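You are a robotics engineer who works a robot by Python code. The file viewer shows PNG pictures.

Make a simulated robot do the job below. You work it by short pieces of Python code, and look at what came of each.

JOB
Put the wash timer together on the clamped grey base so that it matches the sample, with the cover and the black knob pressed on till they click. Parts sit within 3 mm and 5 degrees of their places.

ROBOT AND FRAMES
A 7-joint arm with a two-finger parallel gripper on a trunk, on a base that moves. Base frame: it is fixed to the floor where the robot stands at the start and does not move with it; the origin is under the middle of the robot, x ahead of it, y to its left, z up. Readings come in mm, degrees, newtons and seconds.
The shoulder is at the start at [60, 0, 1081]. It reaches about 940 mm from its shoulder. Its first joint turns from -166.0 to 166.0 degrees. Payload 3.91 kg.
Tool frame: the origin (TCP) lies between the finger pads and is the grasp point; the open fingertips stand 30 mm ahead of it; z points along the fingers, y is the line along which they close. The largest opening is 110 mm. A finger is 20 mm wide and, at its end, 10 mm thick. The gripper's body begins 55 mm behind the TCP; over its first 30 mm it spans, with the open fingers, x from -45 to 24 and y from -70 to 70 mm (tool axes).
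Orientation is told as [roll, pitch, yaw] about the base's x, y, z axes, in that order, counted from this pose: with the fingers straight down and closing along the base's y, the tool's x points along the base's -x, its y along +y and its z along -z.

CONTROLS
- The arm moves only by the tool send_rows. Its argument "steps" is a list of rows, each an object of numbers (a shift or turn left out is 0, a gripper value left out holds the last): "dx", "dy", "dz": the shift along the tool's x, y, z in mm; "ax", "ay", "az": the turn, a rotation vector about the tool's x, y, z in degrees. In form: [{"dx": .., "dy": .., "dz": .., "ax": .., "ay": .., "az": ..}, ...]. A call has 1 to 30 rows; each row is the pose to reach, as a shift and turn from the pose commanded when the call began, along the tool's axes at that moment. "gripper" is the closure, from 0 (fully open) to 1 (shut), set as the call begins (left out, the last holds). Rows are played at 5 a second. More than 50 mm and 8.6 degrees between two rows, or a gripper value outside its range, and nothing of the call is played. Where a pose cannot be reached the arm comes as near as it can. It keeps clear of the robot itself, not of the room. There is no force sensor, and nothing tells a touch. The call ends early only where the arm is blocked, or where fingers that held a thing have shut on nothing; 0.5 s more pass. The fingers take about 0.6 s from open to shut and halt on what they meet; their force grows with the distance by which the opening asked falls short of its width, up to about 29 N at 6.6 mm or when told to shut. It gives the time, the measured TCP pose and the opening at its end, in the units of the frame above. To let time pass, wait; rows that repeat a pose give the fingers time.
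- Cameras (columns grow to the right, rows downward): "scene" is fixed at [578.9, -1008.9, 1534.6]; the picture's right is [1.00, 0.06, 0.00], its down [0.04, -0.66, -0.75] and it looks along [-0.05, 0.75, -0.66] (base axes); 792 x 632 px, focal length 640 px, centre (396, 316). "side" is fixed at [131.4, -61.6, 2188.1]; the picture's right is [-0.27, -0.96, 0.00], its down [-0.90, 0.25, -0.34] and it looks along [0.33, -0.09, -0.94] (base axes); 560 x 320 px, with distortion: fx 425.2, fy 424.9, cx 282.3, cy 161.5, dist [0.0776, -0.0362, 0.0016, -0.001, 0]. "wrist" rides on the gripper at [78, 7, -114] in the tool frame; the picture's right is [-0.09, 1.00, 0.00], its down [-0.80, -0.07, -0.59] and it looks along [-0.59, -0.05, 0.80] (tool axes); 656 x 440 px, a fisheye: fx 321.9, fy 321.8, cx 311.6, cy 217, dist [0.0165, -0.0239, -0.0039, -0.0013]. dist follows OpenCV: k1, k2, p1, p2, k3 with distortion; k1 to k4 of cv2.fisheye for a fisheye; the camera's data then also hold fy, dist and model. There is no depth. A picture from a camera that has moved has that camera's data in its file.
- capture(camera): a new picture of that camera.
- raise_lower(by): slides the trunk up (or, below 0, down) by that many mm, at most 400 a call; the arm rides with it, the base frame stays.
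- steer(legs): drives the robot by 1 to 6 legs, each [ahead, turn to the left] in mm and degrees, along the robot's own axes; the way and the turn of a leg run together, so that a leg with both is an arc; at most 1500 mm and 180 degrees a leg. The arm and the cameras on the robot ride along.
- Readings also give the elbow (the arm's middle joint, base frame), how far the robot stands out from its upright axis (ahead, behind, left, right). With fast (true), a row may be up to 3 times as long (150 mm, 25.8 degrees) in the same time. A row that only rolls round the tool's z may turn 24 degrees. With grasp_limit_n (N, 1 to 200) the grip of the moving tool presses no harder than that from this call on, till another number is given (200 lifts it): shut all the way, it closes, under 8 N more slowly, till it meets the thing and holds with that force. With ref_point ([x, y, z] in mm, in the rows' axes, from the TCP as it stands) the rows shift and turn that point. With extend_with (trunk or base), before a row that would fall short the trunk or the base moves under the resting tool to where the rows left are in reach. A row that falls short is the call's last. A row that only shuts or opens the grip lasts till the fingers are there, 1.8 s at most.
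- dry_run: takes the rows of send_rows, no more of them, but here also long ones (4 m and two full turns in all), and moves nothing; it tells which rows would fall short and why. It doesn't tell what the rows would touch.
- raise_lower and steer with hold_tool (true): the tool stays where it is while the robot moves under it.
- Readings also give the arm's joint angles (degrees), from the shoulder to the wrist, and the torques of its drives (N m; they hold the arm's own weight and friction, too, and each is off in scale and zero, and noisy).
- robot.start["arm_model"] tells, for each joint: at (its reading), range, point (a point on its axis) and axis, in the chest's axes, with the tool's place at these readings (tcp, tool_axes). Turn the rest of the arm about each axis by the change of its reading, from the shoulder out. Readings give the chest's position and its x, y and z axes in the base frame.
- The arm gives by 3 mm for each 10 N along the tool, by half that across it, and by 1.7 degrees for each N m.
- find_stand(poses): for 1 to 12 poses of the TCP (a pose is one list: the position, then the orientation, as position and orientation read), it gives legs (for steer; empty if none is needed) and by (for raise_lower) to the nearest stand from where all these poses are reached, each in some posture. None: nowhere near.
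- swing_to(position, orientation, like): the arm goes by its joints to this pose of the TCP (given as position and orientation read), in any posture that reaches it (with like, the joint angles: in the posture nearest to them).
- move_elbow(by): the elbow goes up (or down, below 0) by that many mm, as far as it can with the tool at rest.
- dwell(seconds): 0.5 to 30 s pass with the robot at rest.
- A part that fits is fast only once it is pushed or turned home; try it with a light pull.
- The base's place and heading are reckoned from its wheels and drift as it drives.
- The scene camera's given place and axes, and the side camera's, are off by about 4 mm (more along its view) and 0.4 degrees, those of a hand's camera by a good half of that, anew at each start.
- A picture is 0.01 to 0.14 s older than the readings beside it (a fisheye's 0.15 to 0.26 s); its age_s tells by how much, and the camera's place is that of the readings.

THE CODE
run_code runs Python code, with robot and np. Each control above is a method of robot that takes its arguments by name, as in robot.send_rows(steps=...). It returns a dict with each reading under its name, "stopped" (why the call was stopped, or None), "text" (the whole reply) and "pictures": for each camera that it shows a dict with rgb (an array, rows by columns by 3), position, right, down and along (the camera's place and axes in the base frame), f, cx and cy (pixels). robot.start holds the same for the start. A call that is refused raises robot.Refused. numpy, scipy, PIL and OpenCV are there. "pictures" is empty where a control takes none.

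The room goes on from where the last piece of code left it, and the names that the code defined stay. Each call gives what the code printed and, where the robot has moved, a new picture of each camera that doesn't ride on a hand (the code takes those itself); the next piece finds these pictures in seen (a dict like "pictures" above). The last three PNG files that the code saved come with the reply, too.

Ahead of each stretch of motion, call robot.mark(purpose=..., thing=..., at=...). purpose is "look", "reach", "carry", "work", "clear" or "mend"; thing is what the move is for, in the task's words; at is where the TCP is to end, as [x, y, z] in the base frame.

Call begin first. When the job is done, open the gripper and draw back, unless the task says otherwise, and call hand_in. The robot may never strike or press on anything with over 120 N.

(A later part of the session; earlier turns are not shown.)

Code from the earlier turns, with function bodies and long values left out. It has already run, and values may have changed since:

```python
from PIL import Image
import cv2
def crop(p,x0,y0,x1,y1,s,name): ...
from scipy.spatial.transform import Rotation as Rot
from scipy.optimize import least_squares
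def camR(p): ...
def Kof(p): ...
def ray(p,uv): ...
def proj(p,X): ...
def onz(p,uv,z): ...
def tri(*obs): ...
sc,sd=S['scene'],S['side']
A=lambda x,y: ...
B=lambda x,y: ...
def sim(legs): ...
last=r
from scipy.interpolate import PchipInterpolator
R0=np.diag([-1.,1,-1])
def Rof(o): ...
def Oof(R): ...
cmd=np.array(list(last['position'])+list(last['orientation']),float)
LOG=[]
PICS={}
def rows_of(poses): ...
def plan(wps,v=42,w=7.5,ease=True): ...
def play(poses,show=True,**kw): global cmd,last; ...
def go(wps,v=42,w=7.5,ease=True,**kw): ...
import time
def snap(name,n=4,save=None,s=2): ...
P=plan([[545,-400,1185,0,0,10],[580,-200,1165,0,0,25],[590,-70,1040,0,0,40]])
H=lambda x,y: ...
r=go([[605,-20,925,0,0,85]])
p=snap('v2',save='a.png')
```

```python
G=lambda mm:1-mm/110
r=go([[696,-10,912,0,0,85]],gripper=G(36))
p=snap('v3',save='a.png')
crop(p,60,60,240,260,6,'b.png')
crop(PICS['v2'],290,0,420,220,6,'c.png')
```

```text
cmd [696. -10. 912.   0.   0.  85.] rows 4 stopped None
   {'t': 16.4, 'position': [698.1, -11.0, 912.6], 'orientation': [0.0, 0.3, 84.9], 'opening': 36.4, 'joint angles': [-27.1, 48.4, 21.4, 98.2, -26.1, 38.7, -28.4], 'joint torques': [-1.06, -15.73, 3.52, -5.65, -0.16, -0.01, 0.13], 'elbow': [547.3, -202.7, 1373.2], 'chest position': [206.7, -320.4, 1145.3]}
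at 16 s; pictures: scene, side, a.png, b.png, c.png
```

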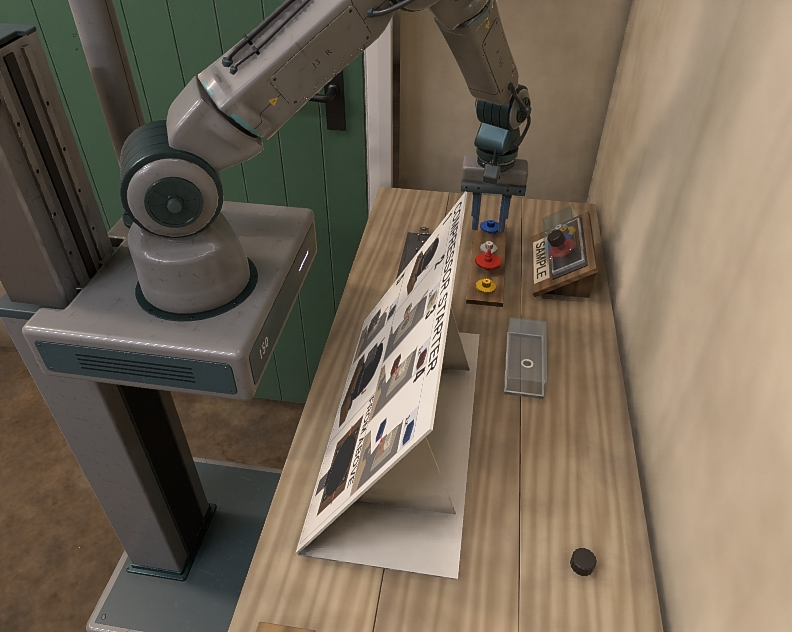

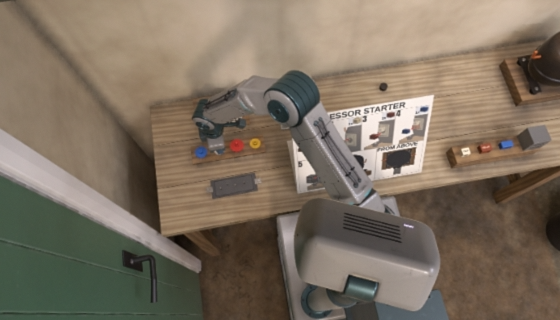

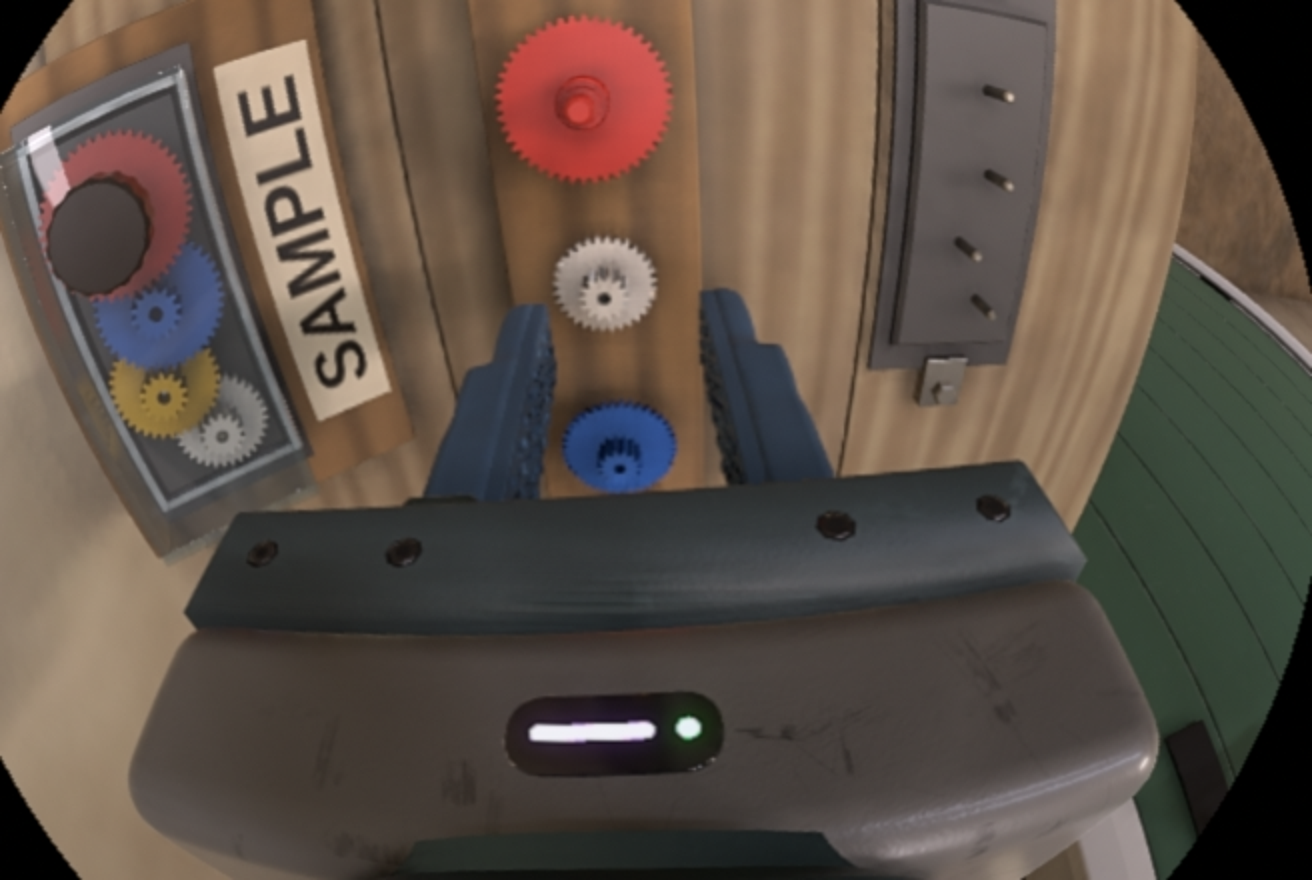

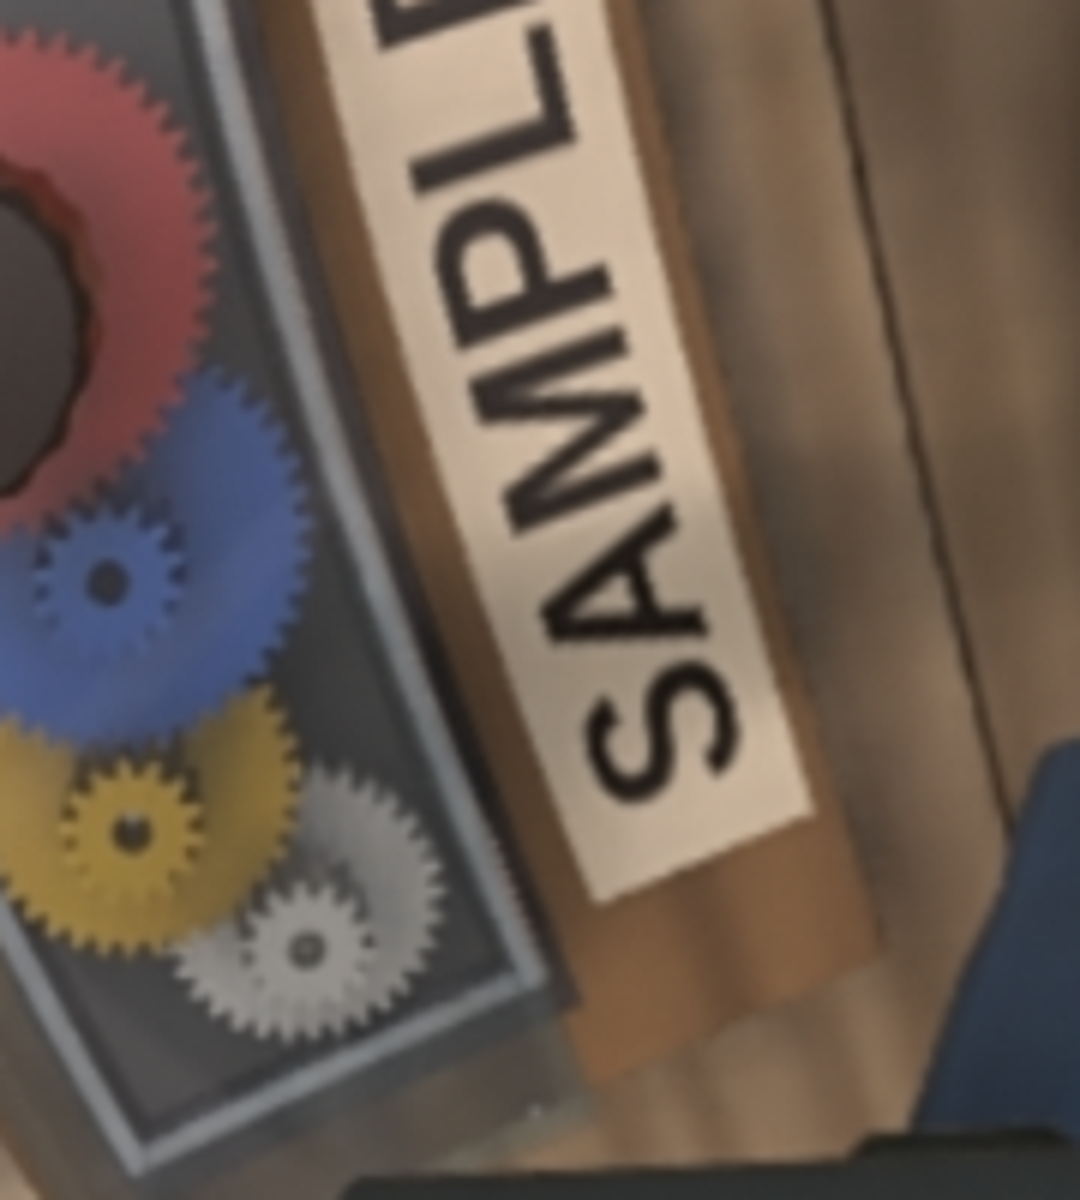

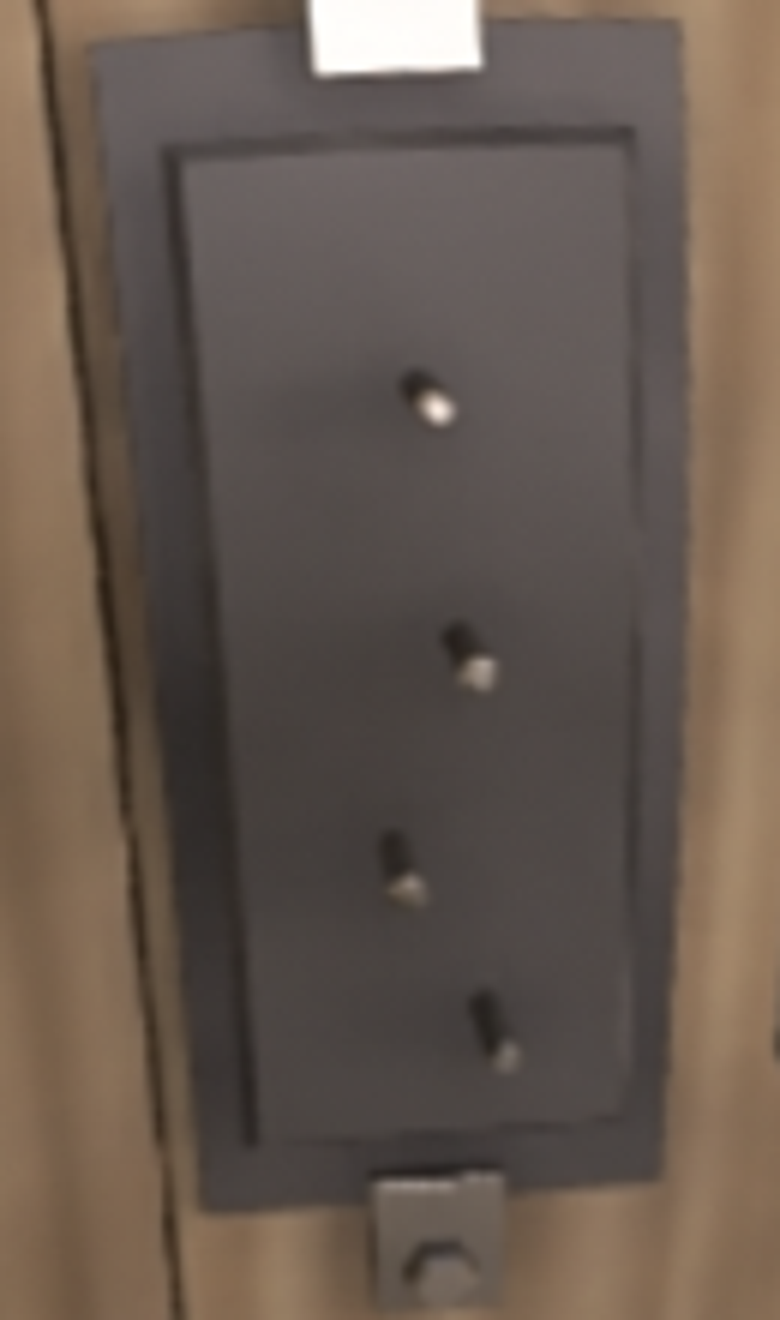

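```python
from PIL import ImageDraw
def montage(items,name,half=14,s=10,cols=4,gain=1.):
    W=2*half*s; rows=(len(items)+cols-1)//cols
    M=Image.new('RGB',(cols*(W+4),rows*(W+4)))
    for i,it in enumerate(items):
        p,uv,lab=it[:3]
        T=np.array([[1/s,0,uv[0]-half],[0,1/s,uv[1]-half]])
        im=cv2.warpAffine(p.get('rgbf',p['rgb']).astype(np.float32),T,(W,W),flags=cv2.INTER_CUBIC|cv2.WARP_INVERSE_MAP)
        lo,hi=np.percentile(im,.2),np.percentile(im,99.8)
        im=Image.fromarray(np.clip((im-lo)/(hi-lo)*255*gain,0,255).astype(np.uint8));d=ImageDraw.Draw(im)
        c=W//2
        for a,b in [((c-9,c),(c-3,c)),((c+3,c),(c+9,c)),((c,c-9),(c,c-3)),((c,c+3),(c,c+9))]: d.line([a,b],fill=(0,255,0))
        d.text((3,3),'%s %.1f %.1f'%(lab,*uv),fill=(0,255,255))
        M.paste(im,((i%cols)*(W+4),(i//cols)*(W+4)))
    M.save(name)
v1,v2,v3=[PICS[k] for k in('v1','v2','v3')]
H=lambda x,y:((x+.5)/2-.5,(y+.5)/2-.5)
OB={
'pR':{'v1':H(674,153),'v2':H(726,136),'v3':H(1010,97)},
'pB':{'v1':H(724,188),'v2':H(740,224),'v3':H(1010,186)},
'pY':{'v1':H(747,232),'v2':H(716,297),'v3':H(978,256)},
'pW':{'v1':H(792,245),'v2':H(749,352),'v3':H(993,314)},
}
montage([(PICS[v],OB[k][v],k+v) for v in('v1','v2','v3') for k in OB],'a.png',half=15)
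for k in OB: print(k,tri(*[(PICS[v],uv) for v,uv in OB[k].items()]))
for q in (v1,v2,v3):
    R=Rof(q['meas'][3:]); print(R.T@(q['position']-q['meas'][:3]),(camR(q)@R).round(4).tolist())
crop(v3,240,0,370,250,5,'b.png')
crop(sc,468,210,510,305,14,'c.png')
```

```text
pR (array([566.3, -58.1, 835.6]), [1.5, 2.0, 0.8])
pB (array([565.6, -27.4, 835.2]), [1.5, 1.8, 0.7])
pY (array([576.8,  -2.4, 834.7]), [1.0, 1.4, 0.5])
pW (array([567.4,  21.9, 833.6]), [1.0, 1.1, 0.5])
[  78.07000306    6.74566187 -114.61034276] [[-0.0883, 0.9961, -0.0015], [-0.8015, -0.0719, -0.5936], [-0.5914, -0.0512, 0.8047]]
[  77.62208357    5.67805543 -113.40521077] [[-0.0884, 0.9961, -0.0023], [-0.8011, -0.0725, -0.5942], [-0.592, -0.0507, 0.8044]]
[  77.75829073    6.26550311 -113.59441753] [[-0.0882, 0.9961, -0.0023], [-0.8011, -0.0724, -0.5942], [-0.592, -0.0506, 0.8043]]
at 16 s; pictures: a.png, b.png, c.png
```

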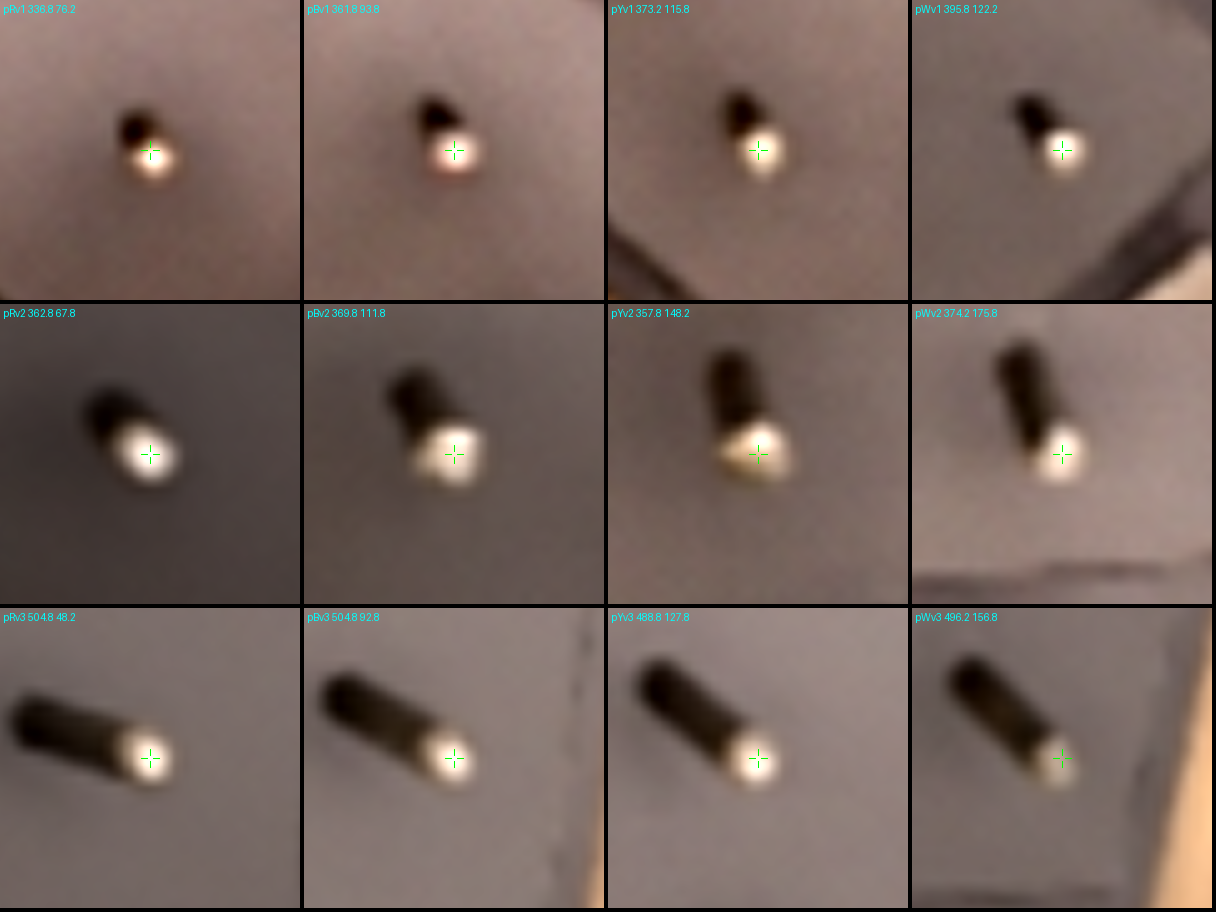

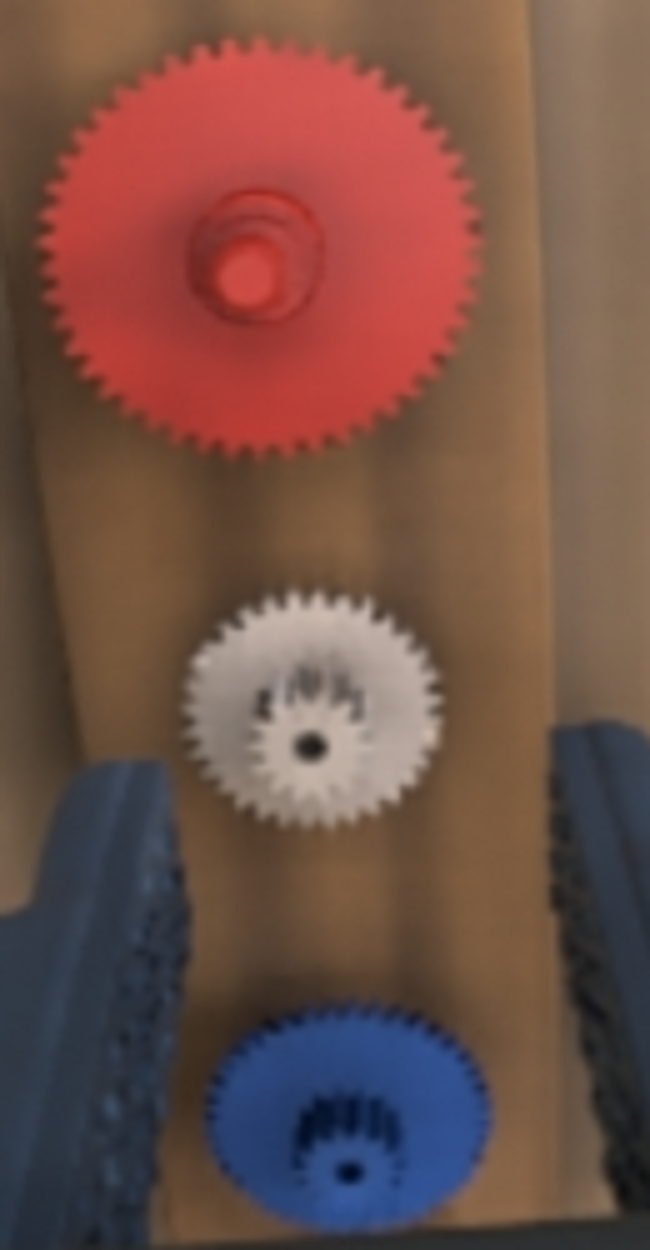

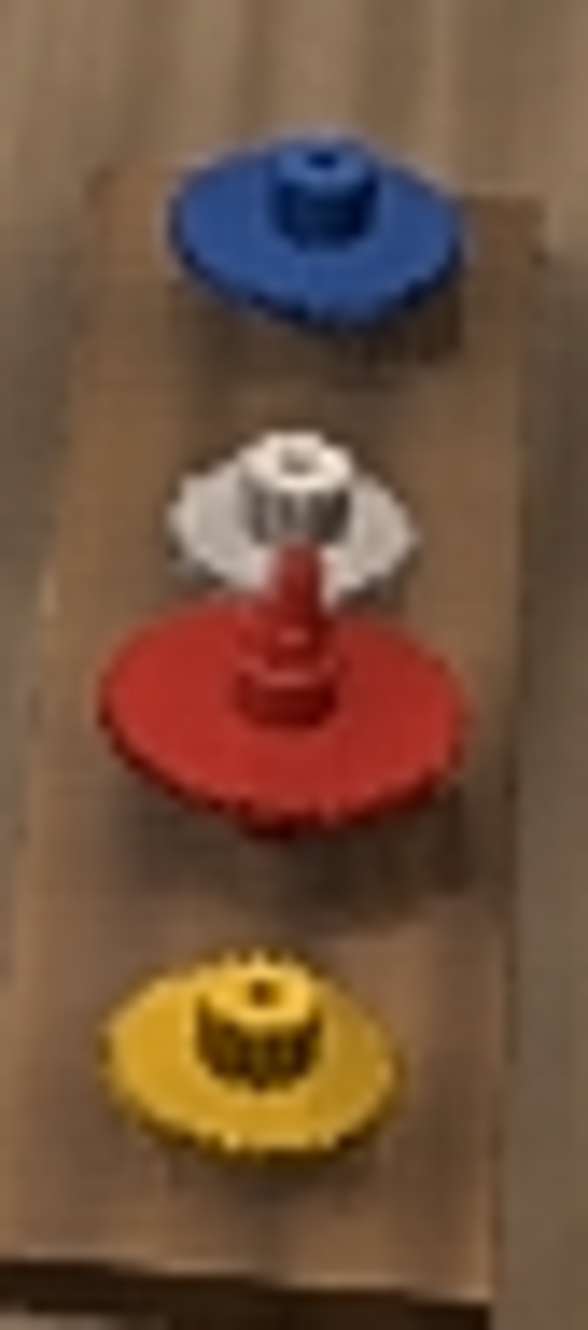

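```python
OB.update({
'hW':{'v1':H(604,398),'v3':H(604,298)},
'hY':{'v1':H(422,277),'v2':H(279,25)},
'hB':{'v1':H(681,461),'v2':H(412,497),'v3':H(619,468)},
'tR':{'v1':H(511,362),'v2':H(292,229),'v3':H(577,110)},
'c1':{'v1':H(654,50),'v2':H(806,6)},
'c2':{'v1':H(853,240),'v2':H(801,393),'v3':H(1005,363)},
'c3':{'v1':H(776,313),'v2':H(646,404),'v3':H(873,369)},
'c4':{'v1':H(571,142),'v2':H(611,14)},
'lab':{'v1':H(418,399),'v2':H(145,163),'v3':H(305,40)},
'lab2':{'v2':H(81,194),'v3':H(213,67)},
'lab3':{'v2':H(247,432),'v3':H(390,391)},
'lab4':{'v2':H(194,458),'v3':H(320,421)},
'k1':{'v2':H(705,394),'v3':H(926,359),'v1':H(801,286)},
'k2':{'v2':H(747,391),'v3':H(967,358),'v1':H(822,265)},
'k3':{'v2':H(685,25),'v1':H(607,115)},
'k4':{'v2':H(740,23),'v1':H(631,90)},
'k5':{'v2':H(706,436),'v3':H(920,406),'v1':H(821,308)},
'k6':{'v2':H(747,434),'v3':H(958,404)},
})
del OB['lab']['v1']
items=[(PICS[v],OB[k][v],k+v) for k in list(OB)[4:] for v in OB[k]]
montage(items[:20],'a.png',half=10,s=12,cols=5);montage(items[20:],'b.png',half=10,s=12,cols=5)
```

```text
at 16 s; pictures: a.png, b.png
```

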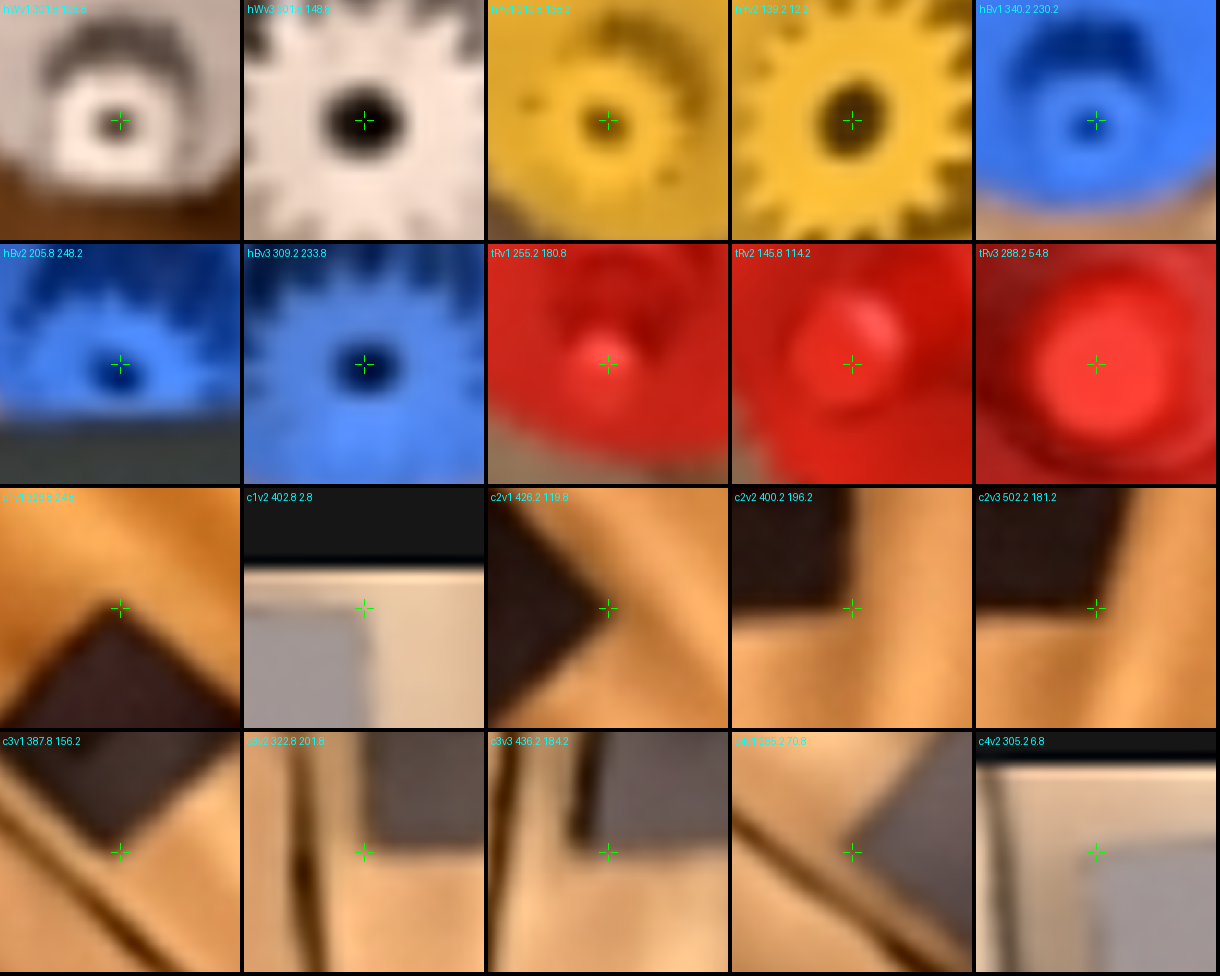

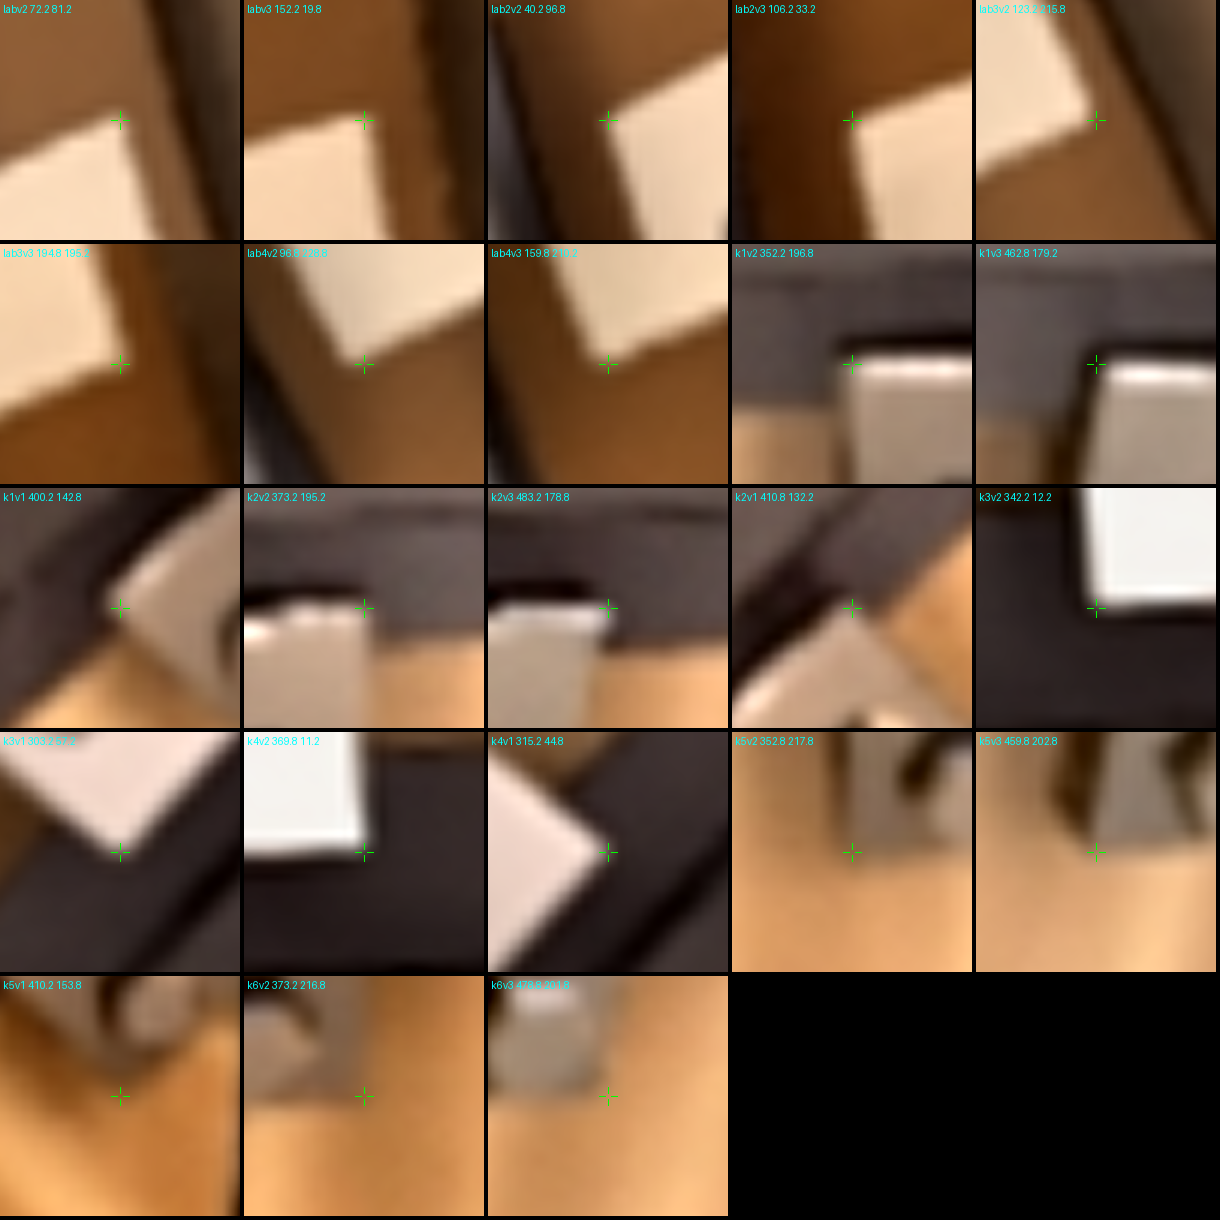

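```python
def adj(k,v,dx,dy,s=12): OB[k][v]=(OB[k][v][0]+dx/s,OB[k][v][1]+dy/s)
feet={'v1':[(-15,-21),(-22,-38),(-18,-42),(-32,-42)],'v2':[(-42,-44),(-43,-64),(-29,-84),(-45,-92)],'v3':[(-120,-38),(-112,-62),(-101,-78),(-93,-82)]}
for v in feet:
    for c,d in zip('RBYW',feet[v]): OB.setdefault('f'+c,{})[v]=tuple(np.array(OB['p'+c][v])+np.array(d)/10)
for a in [('pR','v1',3,7),('pR','v2',-4,-2),('pB','v2',-4,0),('pY','v2',-3,2),('pW','v2',-4,0),('pR','v3',-4,-1),('pB','v3',-4,0),('pY','v3',-4,0),('pW','v3',-7,2)]: adj(*a,s=10)
for a in [('hW','v1',-6,6),('hW','v3',-1,3),('hY','v1',-3,4),('hY','v2',0,2),('hB','v1',-6,7),('hB','v2',0,9),('hB','v3',1,4),('tR','v1',-2,10),('tR','v2',-8,-3),('tR','v3',9,7),
 ('c1','v1',-7,-12),('c1','v2',3,3),('c2','v1',8,1),('c2','v2',-3,3),('c2','v3',5,6),('c3','v1',-9,0),('c3','v2',3,4),('c3','v3',-14,6),('c4','v1',-13,-3),('c4','v2',0,0),
 ('lab','v2',3,-7),('lab','v3',7,-8),('lab2','v2',0,-4),('lab2','v3',-2,-4),('lab3','v2',-4,-3),('lab3','v3',8,-2),('lab4','v2',-18,5),('lab4','v3',-10,0),
 ('k1','v2',-3,-4),('k1','v3',5,-2),('k1','v1',-15,-7),('k2','v2',0,-8),('k2','v3',0,-3),('k2','v1',-2,-2),('k3','v2',-3,-2),('k3','v1',0,10),('k4','v2',0,-2),('k4','v1',0,-5),('k5','v2',-3,8),('k5','v3',-7,3),('k5','v1',-3,-10),('k6','v2',0,3),('k6','v3',-8,5)]: adj(*a)
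HE_t=np.array([77.7,6.6,-113.9]); HE_R=np.array([[-0.0882,0.9961,-0.002],[-0.8012,-0.0723,-0.594],[-0.5918,-0.0508,0.8045]])
u,s_,vt=np.linalg.svd(HE_R);HE_R=u@vt
WK={k:v1[k] for k in('f','fy','cx','cy','dist','model')}
def fproj(R,t,X):
    c=(np.atleast_2d(X)-t)@R.T; r=np.hypot(c[:,0],c[:,1]); th=np.arctan2(r,c[:,2]);k=WK['dist']
    td=th*(1+k[0]*th**2+k[1]*th**4+k[2]*th**6+k[3]*th**8)/np.maximum(r,1e-9)
    return np.c_[WK['f']*c[:,0]*td+WK['cx'],WK['fy']*c[:,1]*td+WK['cy']]
rv=lambda a:Rot.from_rotvec(a,degrees=True).as_matrix()
def mkcam(p,R,t):
    q=dict(p);q.update(right=R[0],down=R[1],along=R[2],position=t);return q
GROUPS=[['pR','pB','pY','pW'],['fR','fB','fY','fW'],['c1','c2','c3','c4'],['k1','k2','k3','k4','k5','k6'],['lab','lab3'],['lab2','lab4']]
def BA(show=True):
    global CAM,LM,HE
    views=sorted({v for k in OB for v in OB[k]}); keys=[k for k in OB if len(OB[k])>1]
    X0=np.array([tri(*[(PICS[v],uv) for v,uv in OB[k].items()])[0] for k in keys]); ki={k:i for i,k in enumerate(keys)}
    ob={v:([ki[k] for k in keys if v in OB[k]],np.array([OB[k][v] for k in keys if v in OB[k]])) for v in views}
    Rn={v:camR(PICS[v]) for v in views}
    def un(x):
        he=x[:6];d=x[6:6+6*len(views)].reshape(-1,6);X=x[6+6*len(views):].reshape(-1,3);C={}
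        for v,e in zip(views,d):
            Rt=Rn[v].T@HE_R
            C[v]=(rv(he[3:])@Rn[v]@rv(e[3:]).T,PICS[v]['position']+Rt@he[:3]+e[:3])
        return he,d,X,C
    def res(x):
        he,d,X,C=un(x);o=[he[:3]/2,he[3:]/.3,(d[:,:3]/.5).ravel(),(d[:,3:]/.1).ravel()]
        for v in views: o.append(((fproj(*C[v],X[ob[v][0]])-ob[v][1])/.3).ravel())
        for g in GROUPS:
            z=X[[ki[k] for k in g],2];o.append((z-z.mean())/.15)
        for c in 'RBYW': o.append((X[ki['p'+c],:2]-X[ki['f'+c],:2])/.05)
        return np.concatenate(o)
    s=least_squares(res,np.r_[np.zeros(6+6*len(views)),X0.ravel()],loss='soft_l1',f_scale=2)
    HE,d,X,C=un(s.x);CAM={v:mkcam(PICS[v],*C[v]) for v in views};LM=dict(zip(keys,X))
    if show:
        print('HE',HE.round(2))
        for v,e in zip(views,d): print(v,e.round(2),'rms',np.sqrt(np.mean((fproj(*C[v],X[ob[v][0]])-ob[v][1])**2)).round(2))
        print({k:LM[k].round(1).tolist() for k in keys})
BA()
def toolcam(p): return mkcam(p,rv(HE[3:])@HE_R,HE_t+HE[:3])
def overlay(p,lines,box,s,name):
    x0,y0,x1,y1=box
    im=Image.fromarray((255*(p['rgb']/255.)**.75).astype(np.uint8)).crop(box).resize(((x1-x0)*s,(y1-y0)*s),Image.BICUBIC);d=ImageDraw.Draw(im)
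    for L in lines:
        L=np.array(L,float); 
        if len(L)<12: L=np.concatenate([np.linspace(a,b,8) for a,b in zip(L[:-1],L[1:])])
        uv=(proj(p,L)-[x0,y0]+.5)*s-.5; d.line([tuple(q) for q in uv],fill=(0,255,0))
    im.save(name)
def fingers(o): return [[(10,s*o/2,-20),(10,s*o/2,30),(-10,s*o/2,30),(-10,s*o/2,-20)] for s in(-1,1)]+[[(10,s*o/2,30),(10,s*(o/2+10),30),(10,s*(o/2+10),0)] for s in(-1,1)]
overlay(toolcam(v1),fingers(110),(130,120,500,260),4,'a.png')
overlay(toolcam(v3),fingers(36.2),(220,110,420,260),7,'b.png')
```

```text
HE [-2.11 -0.08 -0.01  0.51  0.07 -0.33]
v1 [ 0.14 -0.08 -0.27 -0.04 -0.03  0.07] rms 0.31
v2 [-0.4  -0.37  2.89  0.02  0.04 -0.92] rms 0.23
v3 [ 0.24  0.46 -0.95  0.04  0.02  0.12] rms 0.2
{'pR': [569.2, -54.5, 839.6], 'pB': [568.6, -24.4, 839.5], 'pY': [579.9, 0.3, 839.5], 'pW': [571.2, 24.0, 839.4], 'hW': [705.6, -4.0, 843.9], 'hY': [695.5, -127.8, 842.4], 'hB': [712.1, 57.0, 852.2], 'tR': [699.1, -65.1, 870.1], 'c1': [532.7, -92.2, 820.1], 'c2': [548.6, 59.4, 820.0], 'c3': [612.1, 52.6, 820.1], 'c4': [596.2, -98.6, 820.1], 'lab': [779.6, -106.9, 828.2], 'lab2': [804.6, -109.7, 845.7], 'lab3': [793.8, 23.5, 828.2], 'lab4': [818.4, 20.7, 845.7], 'k1': [588.8, 49.5, 823.4], 'k2': [571.0, 51.3, 823.5], 'k3': [574.1, -90.6, 823.5], 'k4': [556.2, -88.8, 823.5], 'k5': [590.9, 71.3, 823.5], 'k6': [573.0, 73.7, 823.5], 'fR': [569.2, -54.5, 824.7], 'fB': [568.6, -24.4, 824.6], 'fY': [579.9, 0.3, 824.7], 'fW': [571.2, 24.0, 824.7]}
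at 16 s; pictures: a.png, b.png
```

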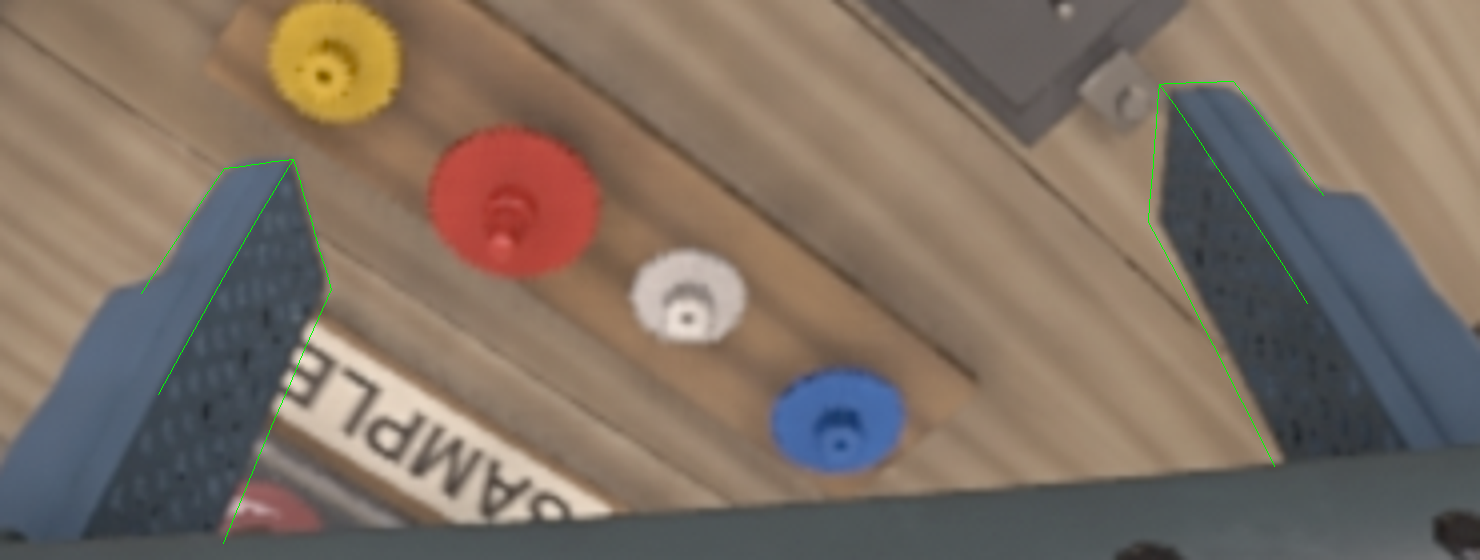

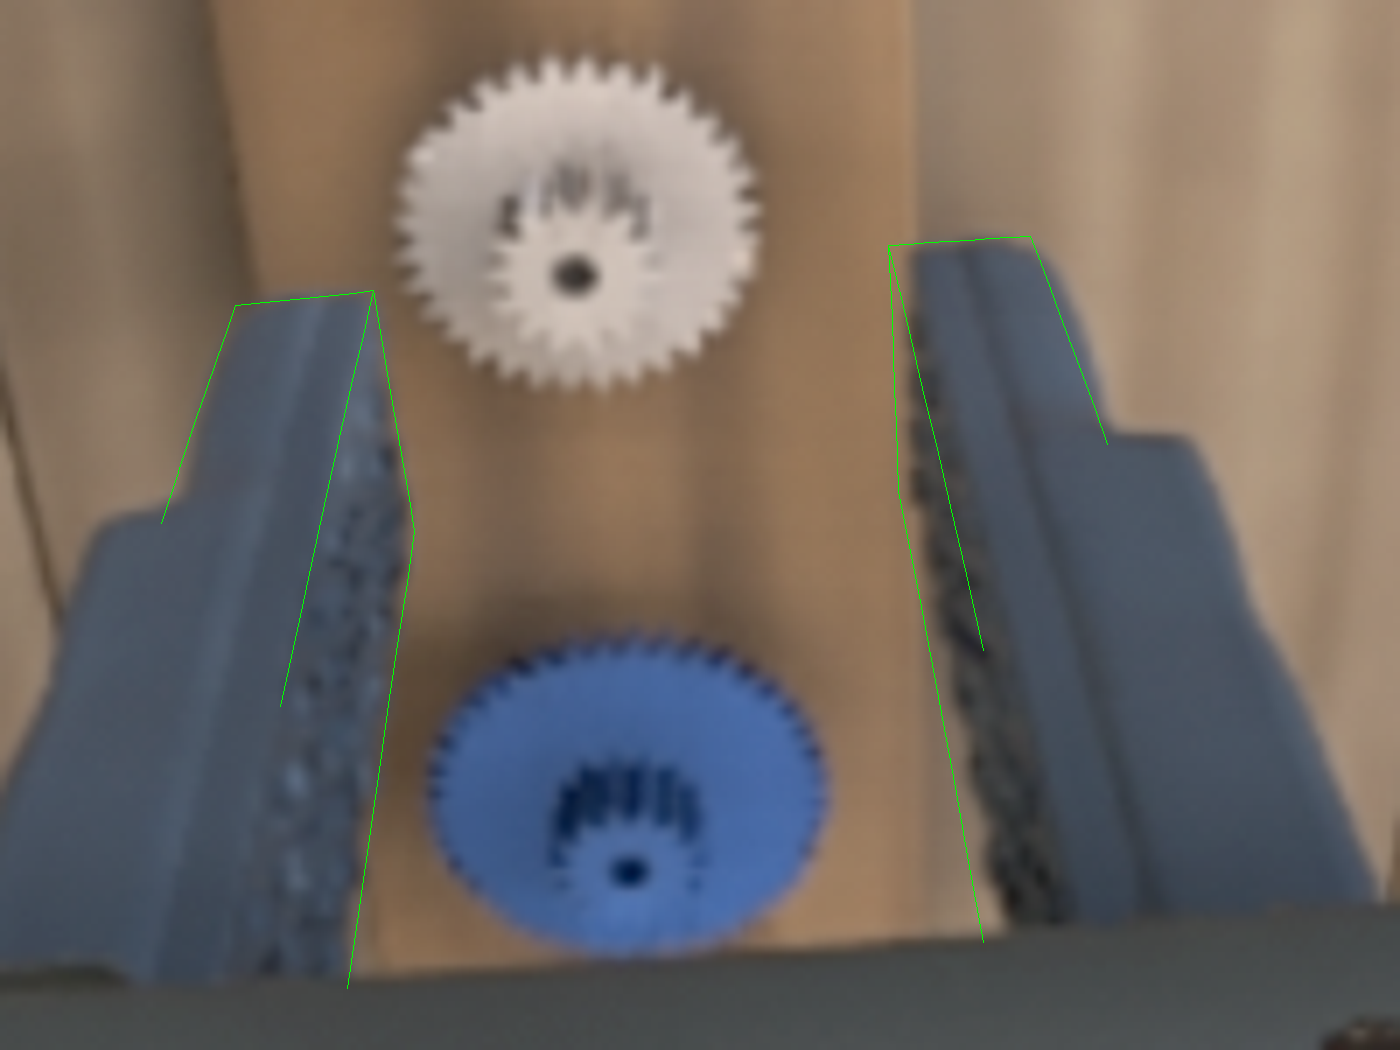

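```python
for i in range(3):
    r=robot.capture(camera='wrist');q=r['pictures']['wrist']
    print({k:v for k,v in r.items() if k!='pictures'},q['position'],q['age_s'],np.abs(cv2.GaussianBlur(q['rgb'].astype(float)-v3['rgbf'],(0,0),1.5)).max())
print([PICS[v]['age_s'] for v in PICS])
AM=robot.start['arm_model']
def FK(r,allp=False):
    R=np.eye(3);t=np.zeros(3);pts=[];axs=[]
    for q,q0,pt,ax in zip(r['joint angles'],AM['at'],AM['point'],AM['axis']):
        ax=np.array(ax)/np.linalg.norm(ax);pt=np.array(pt); pts.append(R@pt+t);axs.append(R@ax)
        Rj=rv(ax*(q-q0)); t=t+R@(pt-Rj@pt);R=R@Rj
    C=np.array(r['chest axes']).T;c=np.array(r['chest position'])
    P=C@(R@AM['tcp']+t)+c; Rt=C@R@np.array(AM['tool_axes']).T
    if allp: return P,Rt,np.array(pts)@C.T+c,np.array(axs)@C.T
    return P.round(1),Oof(Rt).round(2)
for (c,r),v in zip(LOG,PICS):
    Rt=camR(PICS[v]).T@HE_R
    print(c,r['position'],r['orientation'],FK(r),(PICS[v]['position']-Rt@HE_t).round(1),Oof(Rt).round(2))
def ortho(p,z,x0,x1,y0,y1,res=.25):
    # picture right = -y, up = +x
    ys=np.arange(y1,y0,-res);xs=np.arange(x1,x0,-res);Y,X=np.meshgrid(ys,xs)
    uv=fproj(camR(p),p['position'],np.c_[X.ravel(),Y.ravel(),np.full(X.size,z)]).reshape(*X.shape,2).astype(np.float32)
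    return cv2.remap(p['rgbf'].astype(np.float32),uv[...,0],uv[...,1],cv2.INTER_CUBIC)
u8=lambda a:np.clip(a,0,255).astype(np.uint8)
Image.fromarray(u8(np.hstack([ortho(CAM[v],816,420,800,-180,120,.6) for v in CAM]))).save('a.png')
```

```text
{'stopped': None, 'text': 'taken', 'taken': ''} [ 685.   -87.3 1026.6] 0.208 13.44930540404776
{'stopped': None, 'text': 'taken', 'taken': ''} [ 685.   -87.3 1026.6] 0.208 1.4691280005563307
{'stopped': None, 'text': 'taken', 'taken': ''} [ 685.   -87.3 1026.6] 0.208 5.993054427786425
[0.222, 0.213, 0.208]
[ 590.  -70. 1040.    0.    0.   40.] [590.3, -70.1, 1038.9] [0.0, -0.3, 40.0] (array([ 588.5,  -71.6, 1039.6]), array([-0.06, -0.19, 39.97])) [ 589.9  -70.3 1039.6] [-3.0e-02 -2.7e-01  4.0e+01]
[605. -20. 925.   0.   0.  85.] [606.1, -20.8, 923.6] [-0.1, 0.3, 84.9] (array([605.6, -21.2, 923.6]), array([3.0e-02, 2.4e-01, 8.5e+01])) [607.  -20.8 923.1] [-8.000e-02  2.900e-01  8.489e+01]
[696. -10. 912.   0.   0.  85.] [698.1, -11.0, 912.6] [0.0, 0.3, 84.9] (array([696.9, -11.3, 912.9]), array([ 0.13,  0.29, 84.87])) [698.4 -11.1 912.3] [2.00e-02 2.90e-01 8.49e+01]
at 16 s; pictures: a.png
```

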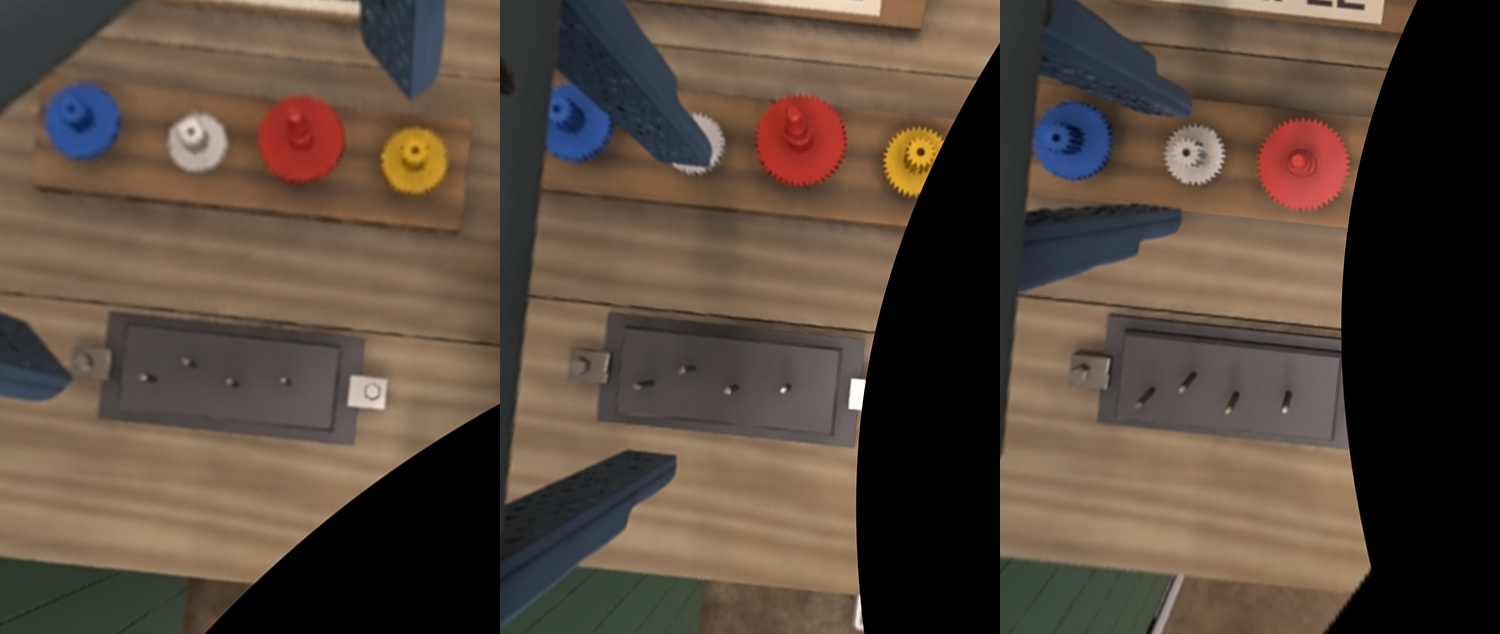

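```python
_snap=snap
def snap(name,n=3,save=None,s=2,wait=True):
    global last
    if wait:
        last=robot.dwell(seconds=.5); print('   settled',last['position'],last['orientation'],last['opening'],last['joint torques'])
    return _snap(name,n,save,s)
v4=snap('v4')
def track(src,dst,keys=None,win=9):
    a=cv2.cvtColor(PICS[src]['rgb'],cv2.COLOR_RGB2GRAY);b=cv2.cvtColor(PICS[dst]['rgb'],cv2.COLOR_RGB2GRAY)
    ks=[k for k in OB if src in OB[k]]
    p0=np.array([OB[k][src] for k in ks],np.float32).reshape(-1,1,2)
    p1,st,e=cv2.calcOpticalFlowPyrLK(a,b,p0,None,winSize=(15,15),maxLevel=1)
    for k,q0,q in zip(ks,p0[:,0],p1[:,0]): OB[k][dst]=tuple(map(float,q)); print(k,(q-q0).round(2),end='; ')
track('v3','v4')
overlay(toolcam(v4),fingers(36.2),(220,110,420,260),7,'b.png')
```

```text
settled [698.0, -10.8, 912.3] [-0.1, 0.3, 84.9] 36.4 [-0.46, -16.06, 3.95, -5.22, -0.12, -0.02, 0.08]
pR [2.2  0.19]; pB [2.07 0.08]; pY [1.89 0.15]; pW [1.92 0.32]; hW [ 1.81 -0.27]; hB [1.37 0.07]; tR [ 2.1  -0.91]; c2 [1.71 0.29]; c3 [1.67 0.28]; lab [ 1.2  -0.86]; lab2 [ 0.97 -0.87]; lab3 [ 0.99 -0.34]; lab4 [ 0.98 -0.34]; k1 [1.83 0.19]; k2 [1.35 0.47]; k5 [1.62 0.48]; k6 [ 1.98 -0.06]; fR [2.04 0.01]; fB [2.01 0.09]; fY [ 2.   -0.07]; fW [1.82 0.26];
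at 17 s; pictures: scene, side, b.png
```

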